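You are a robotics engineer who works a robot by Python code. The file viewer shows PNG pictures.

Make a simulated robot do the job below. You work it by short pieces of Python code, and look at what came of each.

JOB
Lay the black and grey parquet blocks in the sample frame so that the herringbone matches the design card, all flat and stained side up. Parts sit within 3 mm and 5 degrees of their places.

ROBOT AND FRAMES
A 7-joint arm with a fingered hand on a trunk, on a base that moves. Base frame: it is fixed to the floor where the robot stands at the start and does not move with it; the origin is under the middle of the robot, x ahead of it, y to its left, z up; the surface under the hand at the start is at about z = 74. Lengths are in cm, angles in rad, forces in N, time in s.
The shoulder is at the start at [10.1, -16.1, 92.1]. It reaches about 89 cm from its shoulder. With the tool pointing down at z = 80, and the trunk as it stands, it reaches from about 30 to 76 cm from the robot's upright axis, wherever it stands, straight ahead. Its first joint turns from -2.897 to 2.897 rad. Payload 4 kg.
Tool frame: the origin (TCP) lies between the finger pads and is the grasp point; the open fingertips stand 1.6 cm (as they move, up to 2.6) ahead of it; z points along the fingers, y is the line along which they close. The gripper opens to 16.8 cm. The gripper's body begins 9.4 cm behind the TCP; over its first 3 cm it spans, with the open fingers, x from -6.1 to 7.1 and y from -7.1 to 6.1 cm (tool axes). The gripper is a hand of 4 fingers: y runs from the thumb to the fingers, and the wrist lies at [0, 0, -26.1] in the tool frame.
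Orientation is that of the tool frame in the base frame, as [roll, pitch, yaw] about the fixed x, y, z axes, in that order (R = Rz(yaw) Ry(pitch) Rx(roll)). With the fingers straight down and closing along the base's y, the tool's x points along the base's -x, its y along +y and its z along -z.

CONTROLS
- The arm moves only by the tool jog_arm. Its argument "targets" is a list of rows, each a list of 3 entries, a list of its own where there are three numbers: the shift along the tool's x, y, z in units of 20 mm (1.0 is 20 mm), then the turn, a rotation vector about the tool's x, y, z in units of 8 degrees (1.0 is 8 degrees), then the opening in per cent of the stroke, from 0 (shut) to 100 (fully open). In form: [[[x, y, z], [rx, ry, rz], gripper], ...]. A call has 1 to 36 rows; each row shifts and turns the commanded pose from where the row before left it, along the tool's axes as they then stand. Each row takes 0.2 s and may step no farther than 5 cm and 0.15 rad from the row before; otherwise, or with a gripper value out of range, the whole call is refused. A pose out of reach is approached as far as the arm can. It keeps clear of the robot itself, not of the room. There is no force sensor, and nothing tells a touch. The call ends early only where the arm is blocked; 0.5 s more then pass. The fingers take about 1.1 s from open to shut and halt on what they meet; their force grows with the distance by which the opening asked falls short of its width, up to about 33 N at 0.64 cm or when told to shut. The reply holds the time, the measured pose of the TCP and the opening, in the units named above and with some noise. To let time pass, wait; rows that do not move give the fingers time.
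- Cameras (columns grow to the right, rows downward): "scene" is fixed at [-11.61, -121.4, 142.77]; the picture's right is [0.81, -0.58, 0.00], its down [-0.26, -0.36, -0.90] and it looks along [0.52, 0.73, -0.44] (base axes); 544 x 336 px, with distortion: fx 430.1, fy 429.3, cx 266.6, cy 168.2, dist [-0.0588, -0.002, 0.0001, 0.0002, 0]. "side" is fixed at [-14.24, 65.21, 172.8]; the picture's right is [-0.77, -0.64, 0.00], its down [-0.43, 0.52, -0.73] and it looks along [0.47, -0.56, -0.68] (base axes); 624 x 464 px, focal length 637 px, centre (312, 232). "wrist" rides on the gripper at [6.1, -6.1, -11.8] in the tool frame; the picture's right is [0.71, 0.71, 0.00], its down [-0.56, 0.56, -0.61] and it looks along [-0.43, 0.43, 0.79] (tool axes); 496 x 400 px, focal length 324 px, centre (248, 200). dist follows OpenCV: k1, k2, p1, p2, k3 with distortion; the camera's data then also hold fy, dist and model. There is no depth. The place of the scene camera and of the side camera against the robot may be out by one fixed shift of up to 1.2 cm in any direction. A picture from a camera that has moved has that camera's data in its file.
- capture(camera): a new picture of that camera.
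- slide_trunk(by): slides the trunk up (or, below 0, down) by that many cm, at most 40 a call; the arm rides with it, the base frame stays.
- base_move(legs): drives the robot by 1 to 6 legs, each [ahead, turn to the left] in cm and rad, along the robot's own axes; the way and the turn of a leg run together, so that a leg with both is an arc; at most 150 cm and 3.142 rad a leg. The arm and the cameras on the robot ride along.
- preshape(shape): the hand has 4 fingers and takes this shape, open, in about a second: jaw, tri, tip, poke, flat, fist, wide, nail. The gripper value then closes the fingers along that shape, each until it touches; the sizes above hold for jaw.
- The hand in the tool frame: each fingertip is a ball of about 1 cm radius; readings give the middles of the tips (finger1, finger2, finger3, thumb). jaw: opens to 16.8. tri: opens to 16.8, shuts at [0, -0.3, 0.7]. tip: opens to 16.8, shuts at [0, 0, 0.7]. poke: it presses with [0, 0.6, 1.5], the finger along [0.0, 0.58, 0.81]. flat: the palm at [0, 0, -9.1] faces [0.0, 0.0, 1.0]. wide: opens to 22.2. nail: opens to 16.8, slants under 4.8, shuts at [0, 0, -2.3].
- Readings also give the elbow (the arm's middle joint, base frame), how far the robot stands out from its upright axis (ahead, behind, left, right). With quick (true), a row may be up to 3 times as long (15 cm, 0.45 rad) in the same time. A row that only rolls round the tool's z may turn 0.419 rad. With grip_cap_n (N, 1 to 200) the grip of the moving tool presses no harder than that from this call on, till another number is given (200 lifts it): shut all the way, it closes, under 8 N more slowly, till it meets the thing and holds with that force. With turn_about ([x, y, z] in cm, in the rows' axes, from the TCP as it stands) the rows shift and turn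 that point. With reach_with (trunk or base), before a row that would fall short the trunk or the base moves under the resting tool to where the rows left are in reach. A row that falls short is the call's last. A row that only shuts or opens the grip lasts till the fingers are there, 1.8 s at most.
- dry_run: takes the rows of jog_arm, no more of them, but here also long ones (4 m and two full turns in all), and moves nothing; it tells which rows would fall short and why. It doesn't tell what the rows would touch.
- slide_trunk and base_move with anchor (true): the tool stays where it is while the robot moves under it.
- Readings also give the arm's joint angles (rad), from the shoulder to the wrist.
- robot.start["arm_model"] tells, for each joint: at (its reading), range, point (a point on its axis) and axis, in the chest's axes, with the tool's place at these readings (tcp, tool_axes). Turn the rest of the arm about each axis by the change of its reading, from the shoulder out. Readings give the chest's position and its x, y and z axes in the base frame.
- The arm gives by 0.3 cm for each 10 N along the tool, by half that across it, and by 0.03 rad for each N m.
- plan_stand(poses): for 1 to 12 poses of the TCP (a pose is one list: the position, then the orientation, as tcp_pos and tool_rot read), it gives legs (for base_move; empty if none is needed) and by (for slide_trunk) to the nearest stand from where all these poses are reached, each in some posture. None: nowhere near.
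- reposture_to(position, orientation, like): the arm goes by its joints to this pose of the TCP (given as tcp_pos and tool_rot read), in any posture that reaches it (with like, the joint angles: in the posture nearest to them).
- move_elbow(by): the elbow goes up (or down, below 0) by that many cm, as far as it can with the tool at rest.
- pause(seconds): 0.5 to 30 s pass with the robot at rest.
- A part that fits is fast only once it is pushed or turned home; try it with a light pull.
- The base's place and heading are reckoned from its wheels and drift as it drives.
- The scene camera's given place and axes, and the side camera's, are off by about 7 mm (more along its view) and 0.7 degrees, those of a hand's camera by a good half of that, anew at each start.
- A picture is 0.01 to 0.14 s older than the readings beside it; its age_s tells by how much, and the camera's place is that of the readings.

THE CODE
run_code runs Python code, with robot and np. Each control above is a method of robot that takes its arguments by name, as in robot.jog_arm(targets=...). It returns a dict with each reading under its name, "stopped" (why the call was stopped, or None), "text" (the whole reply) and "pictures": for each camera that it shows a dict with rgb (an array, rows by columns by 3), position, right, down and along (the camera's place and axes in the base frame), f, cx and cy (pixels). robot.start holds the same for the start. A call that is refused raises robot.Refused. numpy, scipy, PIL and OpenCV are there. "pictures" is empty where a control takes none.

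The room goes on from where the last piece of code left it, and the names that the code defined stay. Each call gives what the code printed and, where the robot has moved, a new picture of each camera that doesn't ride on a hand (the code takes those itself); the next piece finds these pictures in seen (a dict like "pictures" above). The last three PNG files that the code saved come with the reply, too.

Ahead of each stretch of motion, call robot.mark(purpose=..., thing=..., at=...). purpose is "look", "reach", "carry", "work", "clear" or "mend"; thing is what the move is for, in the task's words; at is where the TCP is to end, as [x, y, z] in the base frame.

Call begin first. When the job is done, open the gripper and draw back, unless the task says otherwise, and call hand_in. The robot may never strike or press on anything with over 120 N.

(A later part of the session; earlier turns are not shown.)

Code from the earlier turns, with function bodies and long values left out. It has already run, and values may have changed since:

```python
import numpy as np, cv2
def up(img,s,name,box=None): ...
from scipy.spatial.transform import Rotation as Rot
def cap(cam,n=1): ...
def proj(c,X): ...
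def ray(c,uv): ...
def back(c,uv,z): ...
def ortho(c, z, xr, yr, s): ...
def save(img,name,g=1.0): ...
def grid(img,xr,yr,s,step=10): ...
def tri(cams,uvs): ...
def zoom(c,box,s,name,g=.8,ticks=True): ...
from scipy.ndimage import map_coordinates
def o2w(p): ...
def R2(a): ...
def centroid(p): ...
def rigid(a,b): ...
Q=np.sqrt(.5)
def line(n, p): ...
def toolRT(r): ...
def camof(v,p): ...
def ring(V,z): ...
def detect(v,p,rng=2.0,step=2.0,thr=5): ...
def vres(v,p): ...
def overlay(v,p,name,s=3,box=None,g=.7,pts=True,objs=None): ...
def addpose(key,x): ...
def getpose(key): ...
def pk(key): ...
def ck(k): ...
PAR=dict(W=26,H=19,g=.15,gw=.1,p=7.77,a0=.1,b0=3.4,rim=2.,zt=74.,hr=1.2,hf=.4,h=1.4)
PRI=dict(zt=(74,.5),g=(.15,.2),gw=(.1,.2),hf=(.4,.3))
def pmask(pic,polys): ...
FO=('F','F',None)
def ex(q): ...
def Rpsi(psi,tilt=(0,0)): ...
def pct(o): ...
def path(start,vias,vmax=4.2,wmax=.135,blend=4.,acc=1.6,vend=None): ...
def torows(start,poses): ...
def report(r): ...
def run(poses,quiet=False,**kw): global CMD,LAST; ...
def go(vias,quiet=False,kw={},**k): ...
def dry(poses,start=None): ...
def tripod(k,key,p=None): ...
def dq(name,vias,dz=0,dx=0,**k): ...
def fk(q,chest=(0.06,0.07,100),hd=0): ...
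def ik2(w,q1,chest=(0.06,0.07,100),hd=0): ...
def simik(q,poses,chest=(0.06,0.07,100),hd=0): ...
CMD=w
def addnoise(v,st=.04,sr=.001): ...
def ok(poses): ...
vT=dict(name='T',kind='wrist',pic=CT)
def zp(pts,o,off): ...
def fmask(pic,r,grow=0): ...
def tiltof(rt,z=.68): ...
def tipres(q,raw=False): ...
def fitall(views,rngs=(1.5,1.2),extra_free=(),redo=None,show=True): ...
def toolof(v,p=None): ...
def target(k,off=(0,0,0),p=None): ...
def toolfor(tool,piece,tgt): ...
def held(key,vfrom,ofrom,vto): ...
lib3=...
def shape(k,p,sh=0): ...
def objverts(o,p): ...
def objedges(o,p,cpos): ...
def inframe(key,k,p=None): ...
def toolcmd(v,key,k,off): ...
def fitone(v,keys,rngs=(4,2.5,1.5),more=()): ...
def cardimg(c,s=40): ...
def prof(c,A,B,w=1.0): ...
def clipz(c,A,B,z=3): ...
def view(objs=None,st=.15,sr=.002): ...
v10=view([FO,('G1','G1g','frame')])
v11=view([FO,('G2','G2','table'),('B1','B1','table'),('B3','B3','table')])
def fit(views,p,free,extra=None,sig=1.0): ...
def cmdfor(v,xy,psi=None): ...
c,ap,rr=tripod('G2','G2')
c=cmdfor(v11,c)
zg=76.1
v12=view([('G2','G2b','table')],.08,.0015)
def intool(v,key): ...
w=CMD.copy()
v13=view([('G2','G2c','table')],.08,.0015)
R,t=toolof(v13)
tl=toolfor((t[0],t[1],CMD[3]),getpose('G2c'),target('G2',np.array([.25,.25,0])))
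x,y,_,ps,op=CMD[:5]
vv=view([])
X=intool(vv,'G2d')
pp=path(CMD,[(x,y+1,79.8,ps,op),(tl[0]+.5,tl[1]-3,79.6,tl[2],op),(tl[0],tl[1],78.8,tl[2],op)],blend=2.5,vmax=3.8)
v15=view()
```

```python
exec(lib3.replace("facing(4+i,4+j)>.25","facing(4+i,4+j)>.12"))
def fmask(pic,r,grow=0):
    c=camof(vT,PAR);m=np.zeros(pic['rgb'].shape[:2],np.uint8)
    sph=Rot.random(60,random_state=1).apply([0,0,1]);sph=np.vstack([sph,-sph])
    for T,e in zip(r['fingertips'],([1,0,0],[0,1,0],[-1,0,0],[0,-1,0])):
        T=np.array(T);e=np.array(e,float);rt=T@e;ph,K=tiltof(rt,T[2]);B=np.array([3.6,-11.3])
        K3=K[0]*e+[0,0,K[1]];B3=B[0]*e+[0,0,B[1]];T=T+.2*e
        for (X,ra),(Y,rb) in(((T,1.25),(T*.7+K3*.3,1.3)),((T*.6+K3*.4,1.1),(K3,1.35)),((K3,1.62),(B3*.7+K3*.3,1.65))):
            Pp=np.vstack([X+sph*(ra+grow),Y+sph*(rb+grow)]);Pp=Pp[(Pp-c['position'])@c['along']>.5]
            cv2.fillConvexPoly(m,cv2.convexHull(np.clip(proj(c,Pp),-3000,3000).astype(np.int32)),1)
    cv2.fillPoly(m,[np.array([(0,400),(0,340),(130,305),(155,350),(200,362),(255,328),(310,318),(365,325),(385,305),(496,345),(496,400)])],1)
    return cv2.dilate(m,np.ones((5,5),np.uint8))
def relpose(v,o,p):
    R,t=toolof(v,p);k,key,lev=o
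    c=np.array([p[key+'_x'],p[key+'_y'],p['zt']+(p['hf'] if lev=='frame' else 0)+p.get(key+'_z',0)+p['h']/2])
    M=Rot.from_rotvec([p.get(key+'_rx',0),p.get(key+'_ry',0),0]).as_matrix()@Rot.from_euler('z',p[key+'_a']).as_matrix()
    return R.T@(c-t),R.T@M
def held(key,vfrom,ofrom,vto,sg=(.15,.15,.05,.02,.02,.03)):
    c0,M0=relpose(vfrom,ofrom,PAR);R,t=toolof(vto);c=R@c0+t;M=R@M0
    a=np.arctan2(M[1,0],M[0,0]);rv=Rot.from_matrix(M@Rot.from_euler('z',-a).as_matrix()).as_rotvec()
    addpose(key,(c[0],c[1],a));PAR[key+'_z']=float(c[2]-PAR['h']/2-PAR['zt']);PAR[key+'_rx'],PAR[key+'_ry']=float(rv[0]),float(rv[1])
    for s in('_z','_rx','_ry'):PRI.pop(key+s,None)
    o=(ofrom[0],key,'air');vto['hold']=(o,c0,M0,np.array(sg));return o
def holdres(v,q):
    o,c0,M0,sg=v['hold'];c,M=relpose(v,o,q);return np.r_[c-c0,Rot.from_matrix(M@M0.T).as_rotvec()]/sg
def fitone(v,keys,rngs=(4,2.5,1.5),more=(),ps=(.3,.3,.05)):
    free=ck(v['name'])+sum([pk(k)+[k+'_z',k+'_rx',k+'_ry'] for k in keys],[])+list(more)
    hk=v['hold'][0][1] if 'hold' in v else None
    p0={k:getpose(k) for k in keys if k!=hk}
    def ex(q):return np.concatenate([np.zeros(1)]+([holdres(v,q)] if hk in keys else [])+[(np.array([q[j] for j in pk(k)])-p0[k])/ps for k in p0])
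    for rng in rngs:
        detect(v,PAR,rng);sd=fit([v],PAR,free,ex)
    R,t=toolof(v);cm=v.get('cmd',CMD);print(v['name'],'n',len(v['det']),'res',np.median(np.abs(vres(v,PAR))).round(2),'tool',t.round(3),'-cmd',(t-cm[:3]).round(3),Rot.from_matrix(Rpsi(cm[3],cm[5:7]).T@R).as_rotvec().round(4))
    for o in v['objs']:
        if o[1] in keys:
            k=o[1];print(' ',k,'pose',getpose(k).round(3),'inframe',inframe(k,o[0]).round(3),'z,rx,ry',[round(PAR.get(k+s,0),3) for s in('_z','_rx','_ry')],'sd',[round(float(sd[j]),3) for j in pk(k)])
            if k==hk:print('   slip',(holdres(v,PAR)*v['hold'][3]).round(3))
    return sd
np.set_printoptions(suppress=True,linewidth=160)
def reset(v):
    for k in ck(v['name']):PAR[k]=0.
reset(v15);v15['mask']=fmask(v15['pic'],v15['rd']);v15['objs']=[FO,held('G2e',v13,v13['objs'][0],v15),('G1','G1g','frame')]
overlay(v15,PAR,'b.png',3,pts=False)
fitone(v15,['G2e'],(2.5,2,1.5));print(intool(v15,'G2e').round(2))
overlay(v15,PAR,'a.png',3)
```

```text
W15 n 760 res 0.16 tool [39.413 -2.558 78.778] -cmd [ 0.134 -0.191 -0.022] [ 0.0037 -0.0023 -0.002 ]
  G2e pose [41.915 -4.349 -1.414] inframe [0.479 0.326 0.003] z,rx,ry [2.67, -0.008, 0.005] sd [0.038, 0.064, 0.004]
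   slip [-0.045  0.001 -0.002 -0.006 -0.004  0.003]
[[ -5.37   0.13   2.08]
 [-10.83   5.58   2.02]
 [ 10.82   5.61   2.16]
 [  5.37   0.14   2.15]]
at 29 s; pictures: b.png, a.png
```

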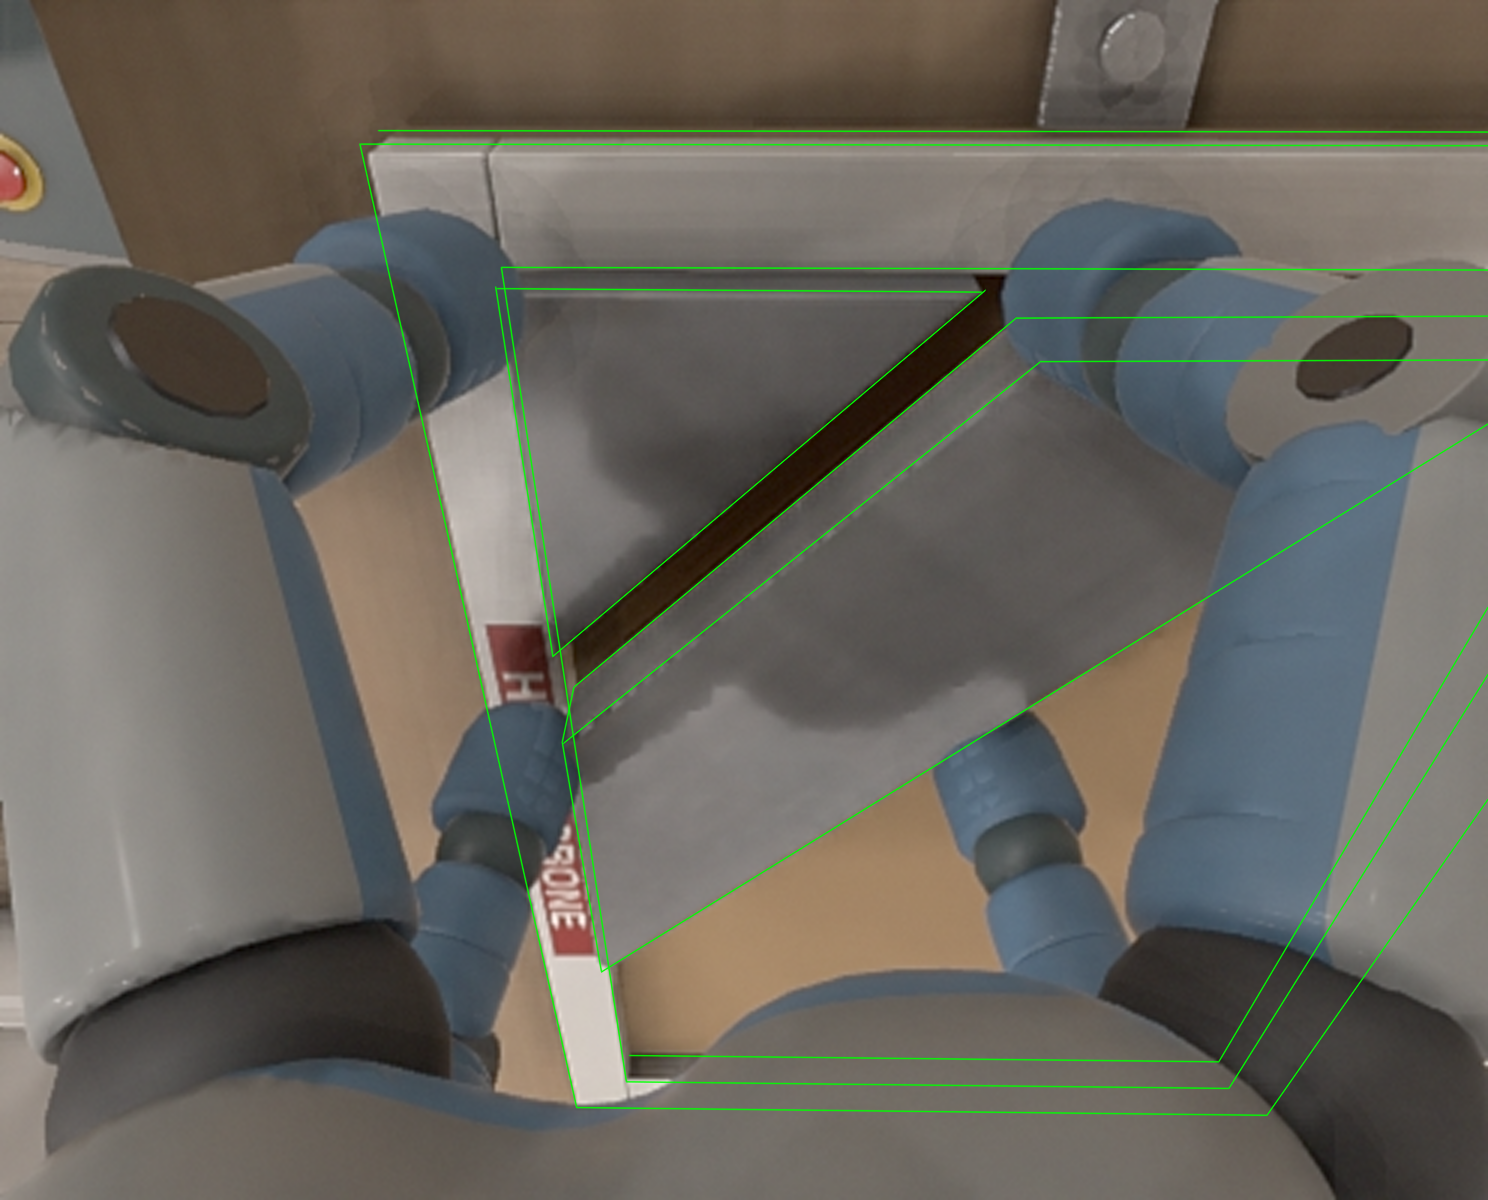

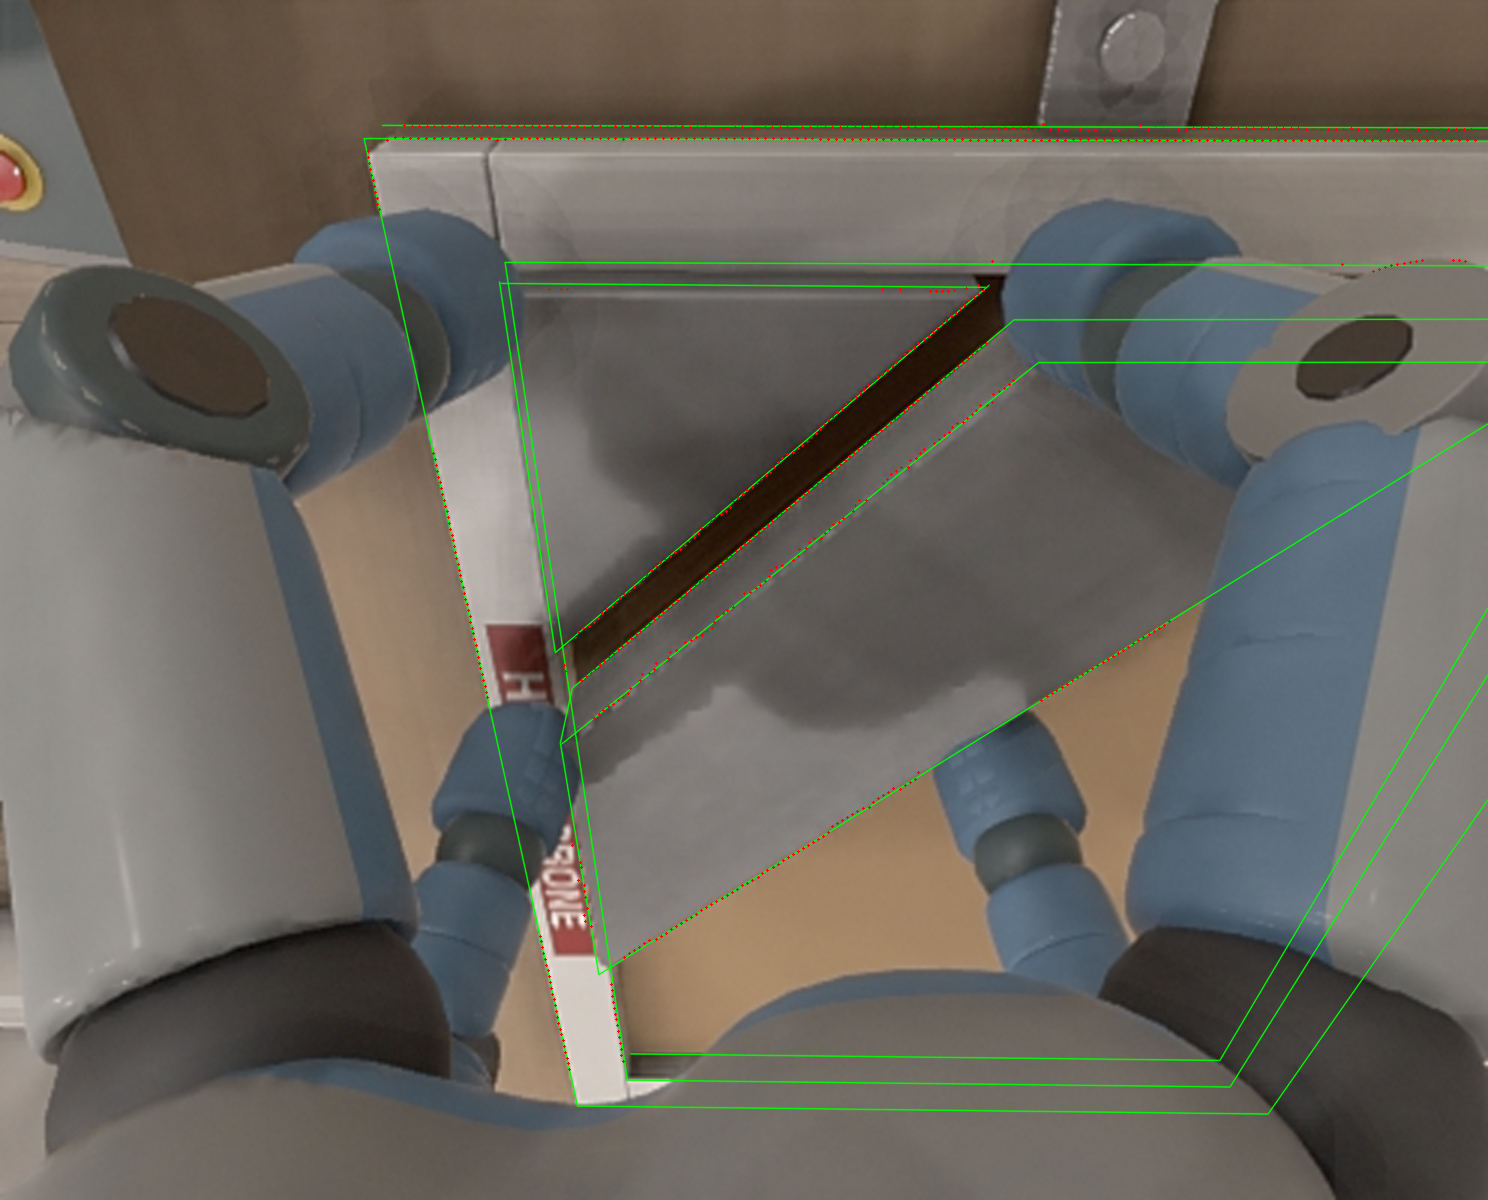

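```python
lib4=r'''
def objedges(o,p,cpos):
    X=objverts(o,p);E=[]
    def facing(a,b): d=X[b]-X[a];n=np.array([d[1],-d[0],0]);n/=np.linalg.norm(n);r=cpos-(X[a]+X[b])/2;return n@r/np.hypot(n@r,r[2])
    near=cpos[2]<100
    if o[0]=='F':
        for i in range(4):
            j=(i+1)%4
            E.append((i,j,'fin'))
            if facing(i,j)<-.3:E.append((8+i,8+j,'fbot'))
            if near and facing(4+i,4+j)>0:E.append((16+i,16+j,'fout'))
            else:E.append((4+i,4+j,'fout'))
        return X,E
    n=len(X)//4;f=[facing(i,(i+1)%n) for i in range(n)]
    for i in range(n):
        j=(i+1)%n
        if f[i]<-Q: E.append((3*n+i,3*n+j,'sil'))
        elif f[i]<0: E.append((2*n+i,2*n+j,'sil'))
        else:
            if f[i]>.2:E.append((i,j,'mid'))
            if o[2]!='frame':E.append((n+i,n+j,'sil' if o[2]=='air' else 'bot'))
        if f[i]*f[i-1]<0 and o[2]!='frame':E.append((2*n+i,n+i,'ver'))
    return X,E
WT={'sil':1,'fin':.8,'fout':.8,'fbot':.4,'bot':.5,'ver':.8,'mid':.3}
def detect(v,p,rng=2.0,step=2.0,thr=5):
    c=camof(v,p);img=v['pic']['rgb'].astype(np.float32);Hh,Ww=img.shape[:2];out=[];cp=c['position']
    ts=np.arange(-rng-1.5,rng+1.51,.25);hulls={};segs=[];OE=[objedges(o,p,cp) for o in v['objs']]
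    for oi,(o,(X,E)) in enumerate(zip(v['objs'],OE)):
        if o[0]!='F' and ((X-cp)@c['along']).min()>1:
            Xh=X.copy()
            if o[2]=='frame':Xh[:,2]=np.maximum(Xh[:,2],p['zt']+p['hr'])
            hulls[oi]=(cv2.convexHull(proj(c,Xh).astype(np.float32)),np.linalg.norm(X.mean(0)-cp),X[:,2].mean())
        for a,b,ty in E:
            A,B=clipz(c,X[a],X[b])
            if A is not None: segs.append((oi,*proj(c,A),*proj(c,B)))
    segs=np.array(segs)
    for oi,(o,(X,E)) in enumerate(zip(v['objs'],OE)):
        for a,b,ty in E:
            if ty in v.get('skip',()) or (rng>3 and ty in('mid','fbot')):continue
            XA,XB=clipz(c,X[a],X[b])
            if XA is None:continue
            A,B=proj(c,XA),proj(c,XB);L=np.linalg.norm(B-A)
            if L<4 or L>4000:continue
            m=min(.45,2.5/L);s=np.linspace(m,1-m,max(1,min(v.get('nmax',60),int(L/step))))
            U=proj(c,XA+s[:,None]*(XB-XA)) if 'dist' in c else A+s[:,None]*(B-A);d=(B-A)/L;nn=np.array([d[1],-d[0]])
            Mi=(XA+XB)/2;inn=X.mean(0)-Mi
            if o[0]=='F':inn[2]=0
            if (proj(c,Mi+.01*inn)-proj(c,Mi))@nn>0:nn=-nn      # nn points away from the object's middle
            ok=(U[:,0]>4)&(U[:,0]<Ww-4)&(U[:,1]>4)&(U[:,1]<Hh-4);U=U[ok]
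            if 'mask' in v and len(U): U=U[v['mask'][U[:,1].astype(int),U[:,0].astype(int)]==0]
            for oj,(hl,dd,zz) in hulls.items():
                zm=X[:,2].mean()
                if oj!=oi and len(U) and (o[0]=='F' or (o[2]!='frame' and (zz>zm+.5 or (abs(zz-zm)<=.5 and o[2]=='table' and dd<hulls.get(oi,(0,0))[1]))) or (o[2]=='frame' and zz>zm+.3)):
                    U=U[[cv2.pointPolygonTest(hl,(float(q[0]),float(q[1])),True)<-2.5 for q in U]]
            so=segs[segs[:,0]!=oi]
            if len(U) and len(so) and v.get('sep',0):
                dd=so[:,3:5]-so[:,1:3];tt_=np.clip((((U[:,None]-so[:,1:3])*dd).sum(-1))/((dd*dd).sum(-1)+1e-9),0,1)
                U=U[np.linalg.norm(U[:,None]-so[:,1:3]-tt_[...,None]*dd,axis=-1).min(1)>v['sep']]
            if not len(U):continue
            G=0
            for w in(-1,0,1):
                Pp=U[:,None,:]+ts[None,:,None]*nn+w*d-.5
                G=G+np.stack([map_coordinates(img[...,ch],[Pp[...,1],Pp[...,0]],order=1) for ch in range(3)],-1)/3
            D=G[:,4:]-G[:,:-4];g=np.linalg.norm(D,axis=-1);tt=ts[2:-2];lum=D.mean(-1)
            ch=(G[...,0]-G[...,2])/(G.mean(-1)+10);dch=ch[:,4:]-ch[:,:-4]
            if ty=='fout':pol=lum<0
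            elif ty=='fin':pol=lum>0
            elif ty=='fbot':pol=dch<0
            elif ty=='mid':pol=lum<0
            else:pol=(lum>0)|(dch>.02)
            for q,gi,Di,pl in zip(U,g,D,pol):
                sc=gi*pl*np.exp(-tt**2/(2*rng**2));sc[:4]=0;sc[-4:]=0;i=sc.argmax()
                if sc[i]<=0:continue
                while 0<i<len(gi)-1 and max(gi[i-1],gi[i+1])>gi[i]: i+=1 if gi[i+1]>gi[i-1] else -1
                if i<4 or i>=len(gi)-4 or gi[i]<thr or not pl[i]:continue
                w=np.clip(Di[i-4:i+5]@Di[i]/gi[i]-.5*gi[i],0,None);t=(w*tt[i-4:i+5]).sum()/w.sum()
                out.append((oi,a,b,*(q+t*nn),(.6 if ty=='mid' and cp[2]>100 else WT[ty])*min(1,gi[i]/20)))
    out=np.array(out).reshape(-1,6);v['det']=out
    cc=dict(v['pic'],right=np.array([1.,0,0]),down=np.array([0,1.,0]),along=np.array([0,0,1.]))
    v['rays']=ray(cc,out[:,3:5])
    return out
'''
exec(lib4)
_fm=fmask
def fmask(pic,r,grow=0):
    m=_fm(pic,r,grow);c=camof(vT,PAR)
    for T,e in((r['fingertips'][0],np.array([1.,0,0])),(r['fingertips'][3],np.array([0,-1.,0]))):
        K=tiltof(np.array(T)@e,T[2])[1];side=np.array([0,-1.,0]) if e[0] else np.array([1.,0,0]);an=np.linspace(0,6.3,24)[:,None]
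        Pp=np.vstack([K[0]*e+[0,0,K[1]]+s*side+1.45*(np.cos(an)*e+np.sin(an)*[0,0,1]) for s in(-1.3,1.3)])
        cv2.fillConvexPoly(m,cv2.convexHull(proj(c,Pp).astype(np.int32)),1)
    return m
reset(v15);v15['mask']=fmask(v15['pic'],v15['rd']);v15['objs']=[FO,held('G2e',v13,v13['objs'][0],v15),('G1','G1g','frame')]
fitone(v15,['G2e'],(5,3.5,2,1.5));print(intool(v15,'G2e').round(2))
overlay(v15,PAR,'a.png',3)
```

```text
W15 n 660 res 0.14 tool [39.466 -2.313 79.017] -cmd [0.187 0.054 0.217] [ 0.0037 -0.0023 -0.0021]
  G2e pose [41.997 -4.069 -1.414] inframe [0.215 0.45  0.004] z,rx,ry [2.904, -0.009, 0.003] sd [0.091, 0.123, 0.005]
   slip [ 0.     0.004  0.003 -0.007 -0.004  0.002]
[[ -5.32   0.14   2.09]
 [-10.78   5.59   2.02]
 [ 10.87   5.61   2.16]
 [  5.42   0.15   2.16]]
at 29 s; pictures: a.png
```

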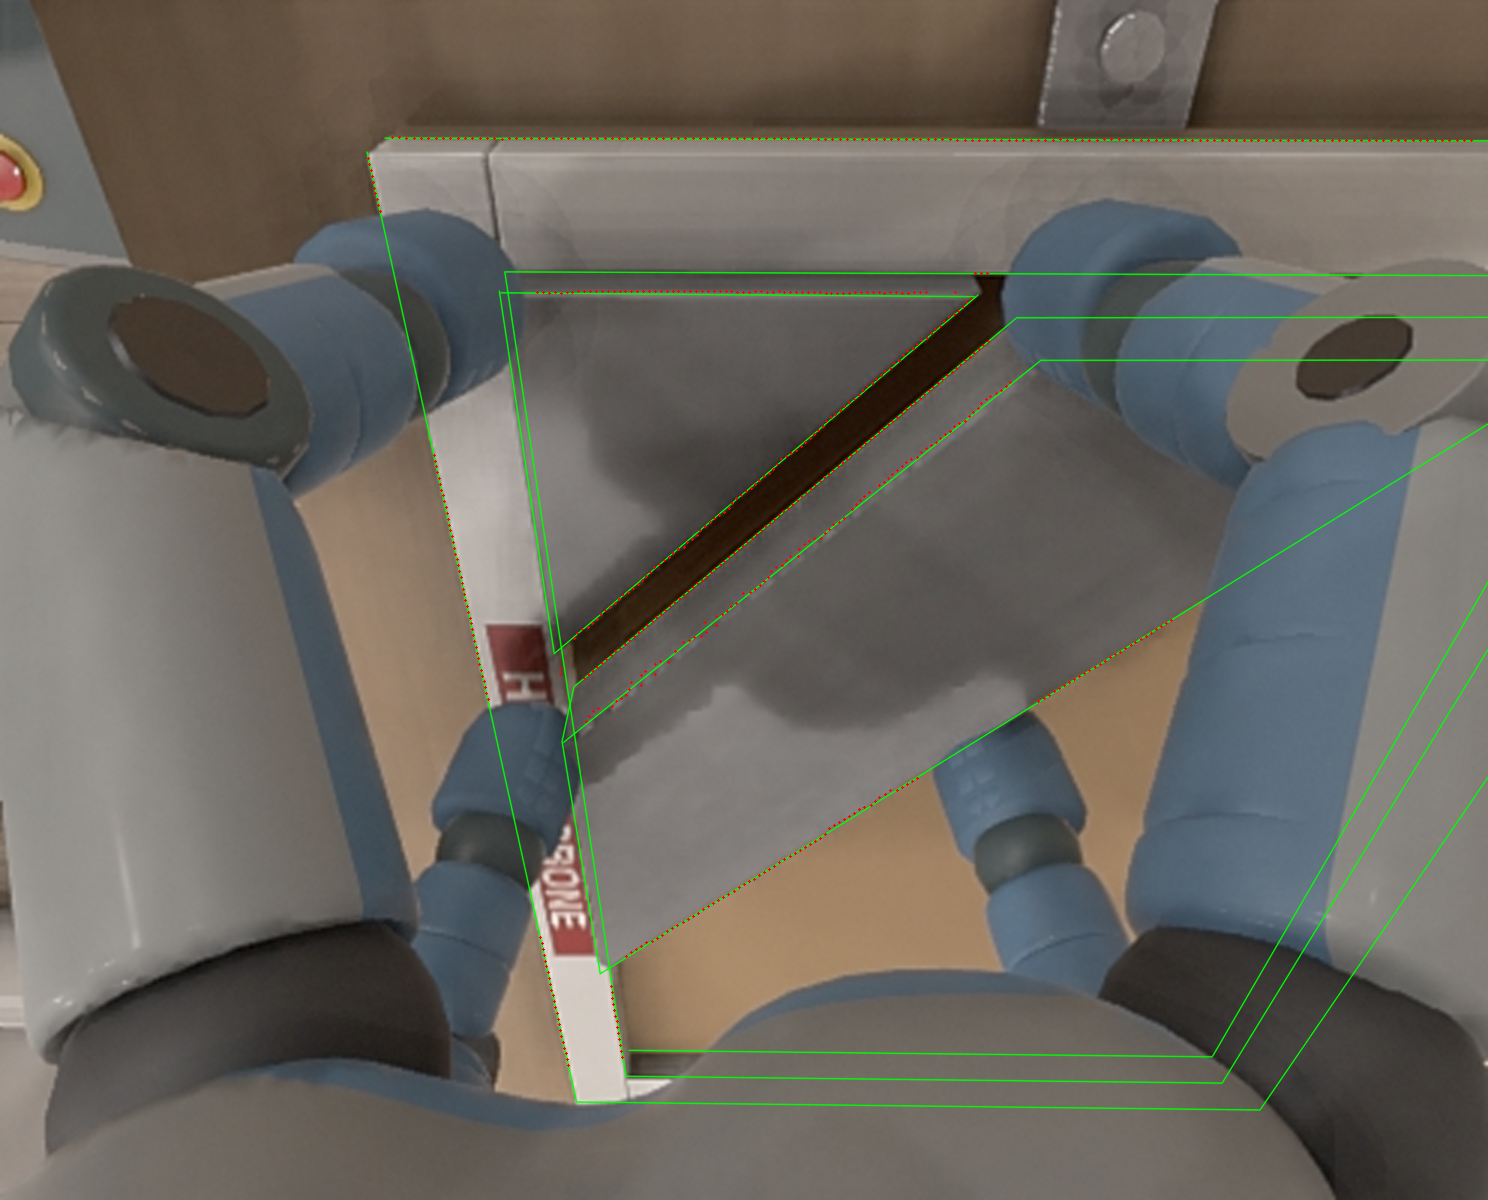

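```python
def toolcmd(v,key,k,off):
    cm=v['cmd'];R,t=toolof(v);a=toolfor((t[0],t[1],cm[3]),getpose(key),target(k,np.array(off,float)));a[:2]+=cm[:2]-t[:2];return a
a=toolcmd(v15,'G2e','G2',(.19,.19,0));print(a,CMD)
op=CMD[4]
r=run([[*a[:2],z,a[2],op,0,0] for z in(78.6,78.15,77.8,77.65)])
v16=view();v16['objs']=[FO,held('G2f',v13,v13['objs'][0],v16),('G1','G1g','frame')]
fitone(v16,['G2f'],(5,3.5,2,1.5));print(intool(v16,'G2f').round(2))
overlay(v16,PAR,'a.png',3)
```

```text
[39.02514775 -2.37265749  0.93729199] [39.27924445 -2.36681578 78.8         0.94098137 10.2         0.          0.        ]
t 30.6 stopped None tcp [39.05 -2.4  77.77] psi 0.9420 err [ 0.02 -0.03  0.12] [ 0.0036 -0.001  -0.0047] open 10.35 
 tips [[6.12, -0.05, 0.67], [0.02, 6.24, 0.74], [-6.28, 0.04, 0.73], [-0.02, -6.09, 0.66]] 
 q [1.072, -1.524, 0.201, 2.337, -0.003, 0.606, 1.082] chest [0.01, 0.03, 100.34]
W16 n 493 res 0.12 tool [39.054 -2.314 77.719] -cmd [0.029 0.058 0.069] [ 0.0031 -0.0012 -0.006 ]
  G2f pose [41.487 -4.146 -1.419] inframe [ 0.213 -0.065 -0.001] z,rx,ry [1.627, -0.005, 0.004] sd [0.063, 0.095, 0.007]
   slip [-0.12  -0.031 -0.016 -0.004 -0.002  0.007]
[[ -5.43   0.07   2.07]
 [-10.92   5.5    2.03]
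 [ 10.73   5.62   2.13]
 [  5.31   0.14   2.12]]
at 31 s; pictures: scene, side, a.png
```

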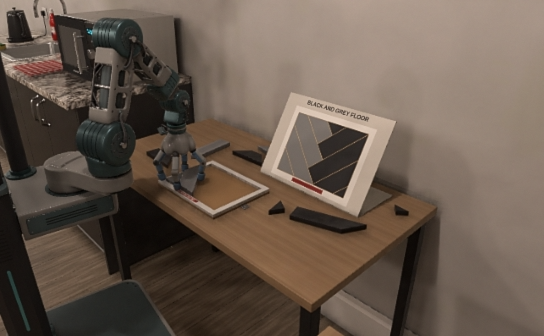

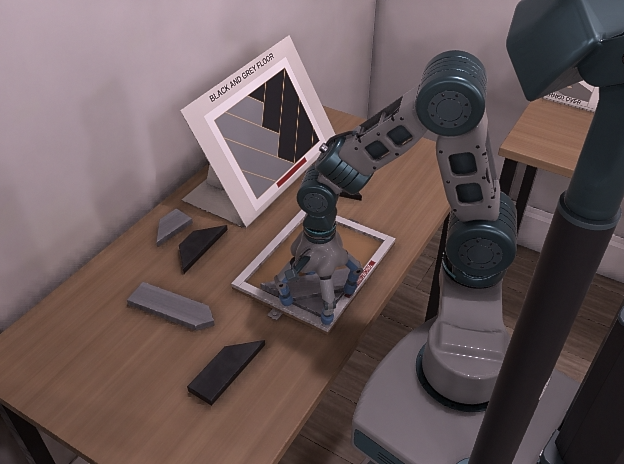

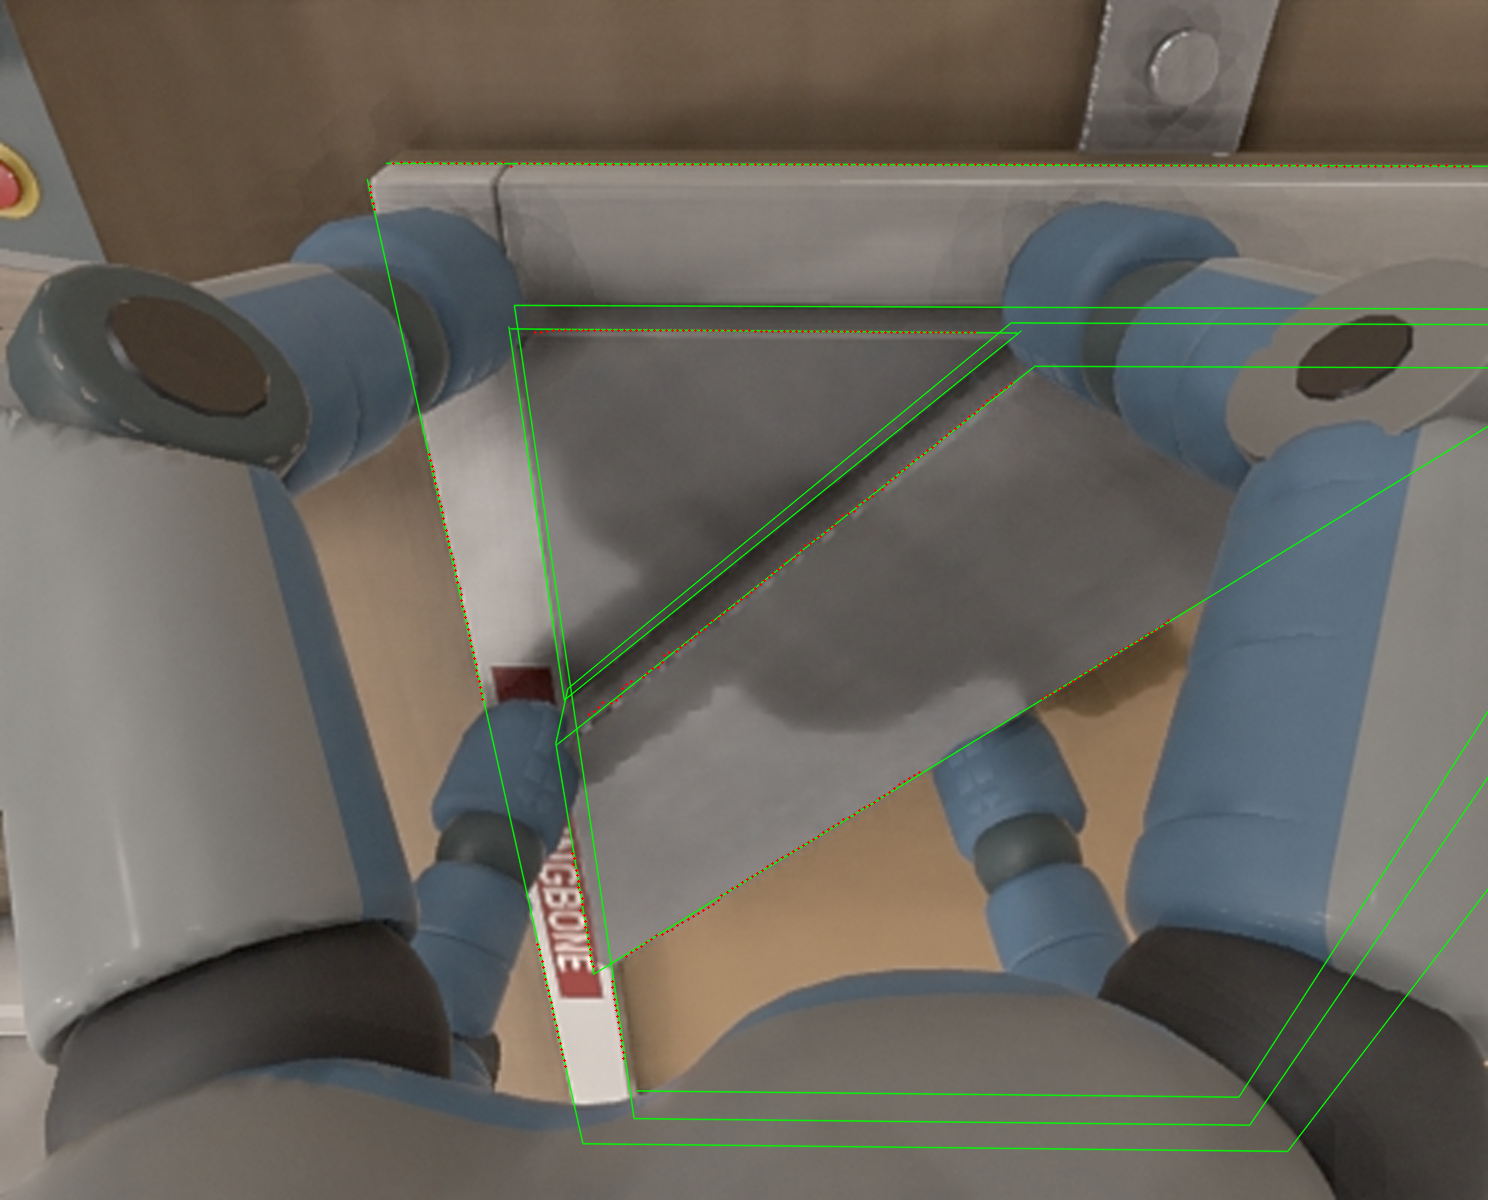

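```python
w=CMD.copy();w[:2]+=R2(PAR['F_a'])@np.array([.03,.15])
run([w],quiet=True)
def held2(key,vfrom,ofrom,vto):return held(key,vfrom,ofrom,vto,(.03,.03,.03,.015,.015,.004))
v17=view();v17['objs']=[FO,held2('G2g',v13,v13['objs'][0],v17),('G1','G1g','frame')]
fitone(v17,['G2g'],(5,3.5,2,1.5));d=inframe('G2g','G2')
assert min(d[:2])>.08
robot.mark(purpose='clear',thing='long grey trapezoid parquet block',at=[float(w[0]),float(w[1]),77.7])
w[4]=11.9;r=run([w])
addpose('G2h',getpose('G2g'));v18=view([FO,('G2','G2h','frame'),('G1','G1g','frame')])
fitone(v18,['G2h'],(5,3.5,2,1.5));overlay(v18,PAR,'a.png',3)
```

```text
W17 n 430 res 0.15 tool [39.297 -2.348 77.735] -cmd [0.119 0.031 0.085] [ 0.0045 -0.0016 -0.0059]
  G2g pose [41.817 -4.096 -1.412] inframe [0.213 0.268 0.006] z,rx,ry [1.617, 0.002, 0.001] sd [0.05, 0.045, 0.004]
   slip [ 0.    -0.009  0.005 -0.003  0.005  0.   ]
t 33.4 stopped None tcp [39.36 -2.33 77.71] psi 0.9420 err [0.18 0.05 0.06] [ 0.0016 -0.001  -0.0047] open 11.74 
 tips [[6.69, 0.02, 0.69], [0.06, 6.24, 0.71], [-6.65, -0.02, 0.71], [0.0, -6.85, 0.7]] 
 q [1.068, -1.518, 0.204, 2.332, -0.002, 0.607, 1.079] chest [-0.0, 0.03, 100.34]
W18 n 448 res 0.18 tool [39.254 -2.391 77.605] -cmd [ 0.076 -0.012 -0.045] [ 0.0028 -0.0009 -0.0049]
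  G2h pose [41.706 -4.006 -1.446] inframe [ 0.108  0.172 -0.028] z,rx,ry [0, 0, 0] sd [0.189, 0.239, 0.003]
at 33 s; pictures: scene, side, a.png
```

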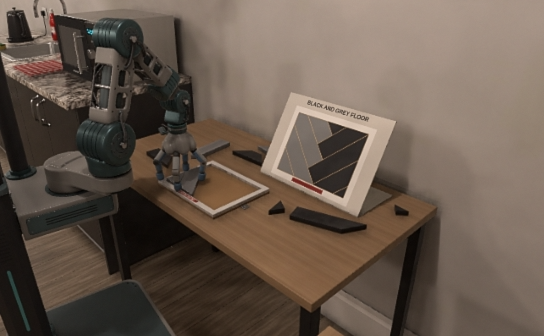

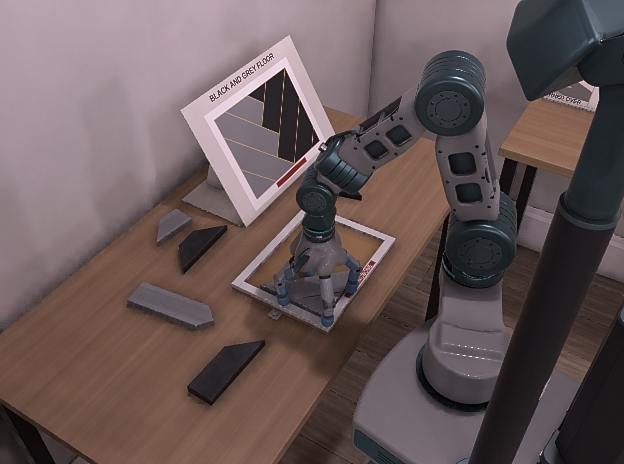

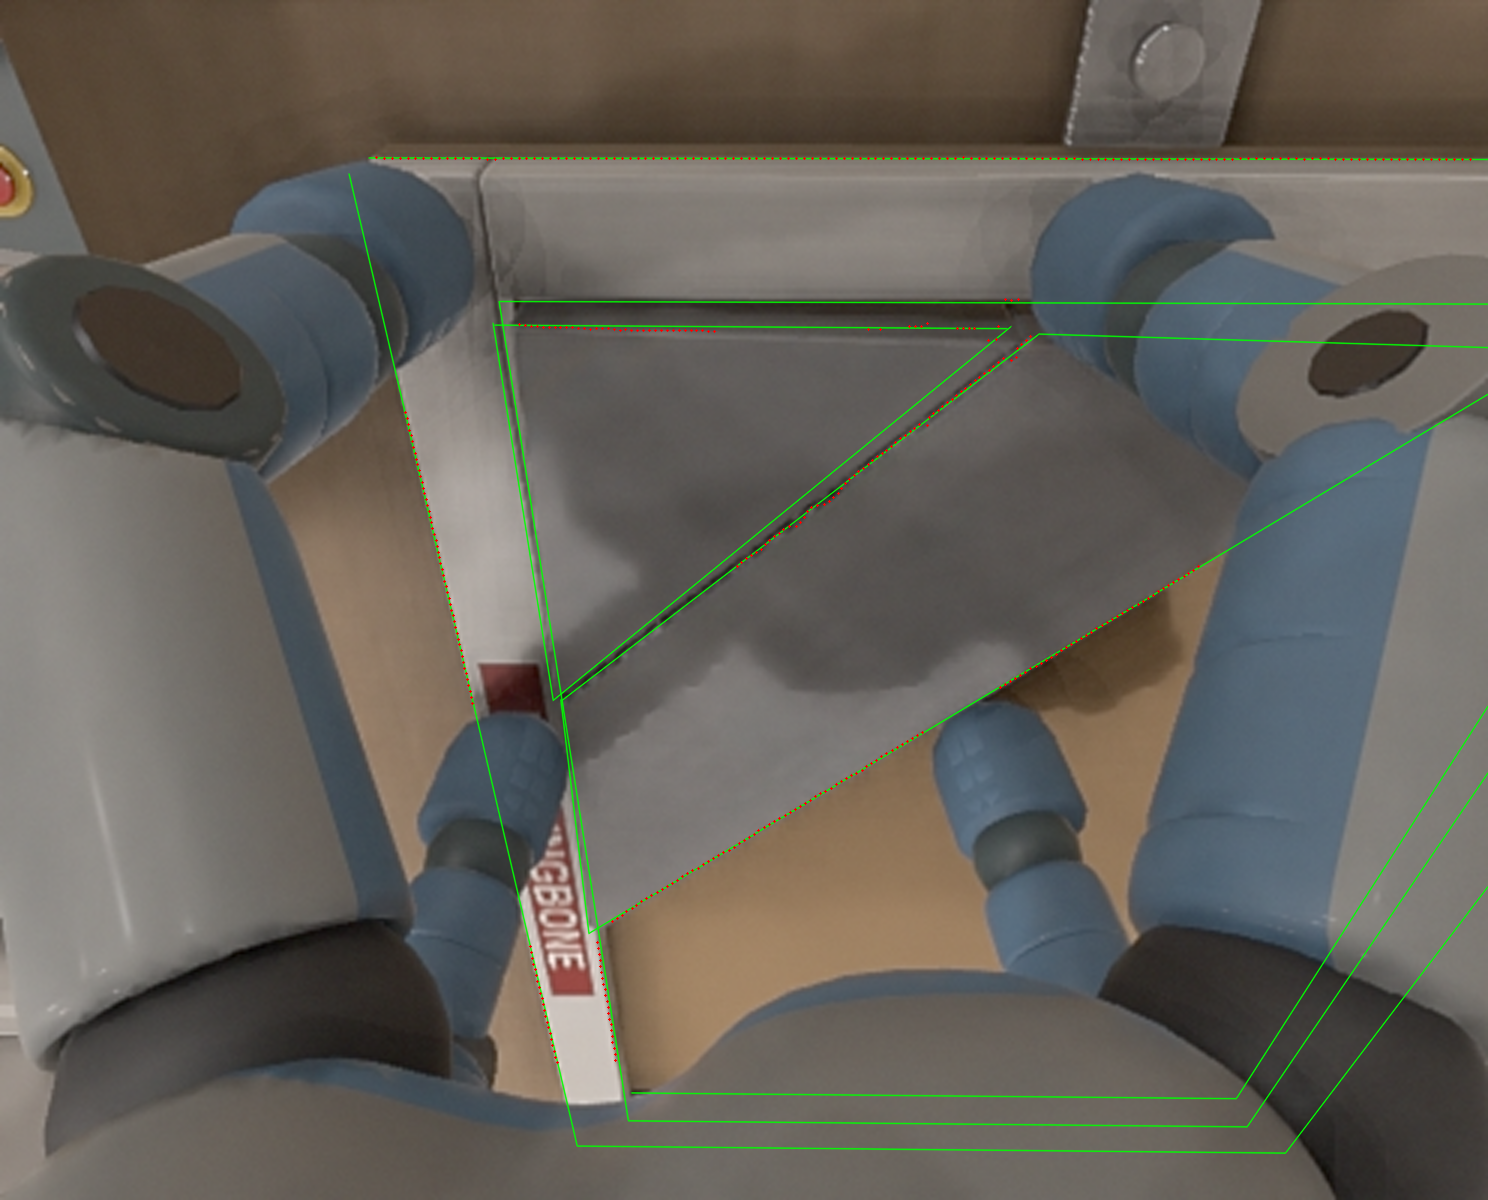

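```python
s1=cap('side');s2=cap('scene')
vs1=dict(name='D1',kind='side',pic=s1,objs=[FO,('G2','G2h','frame'),('G1','G1g','frame')]);vs2=dict(name='S1',kind='scene',pic=s2,objs=vs1['objs'])
A=zoom(s1,(250,260,370,335),10,None,.7);B=overlay(vs1,PAR,None,10,(250,260,370,335));save(np.vstack([A,B]),'a.png')
A=zoom(s2,(150,155,230,205),14,None,.7);B=overlay(vs2,PAR,None,14,(150,155,230,205));save(np.vstack([A,B]),'b.png')
zoom(cap('wrist'),(140,80,420,340),5,'c.png',.6)
```

```text
at 33 s; pictures: a.png, b.png, c.png
```

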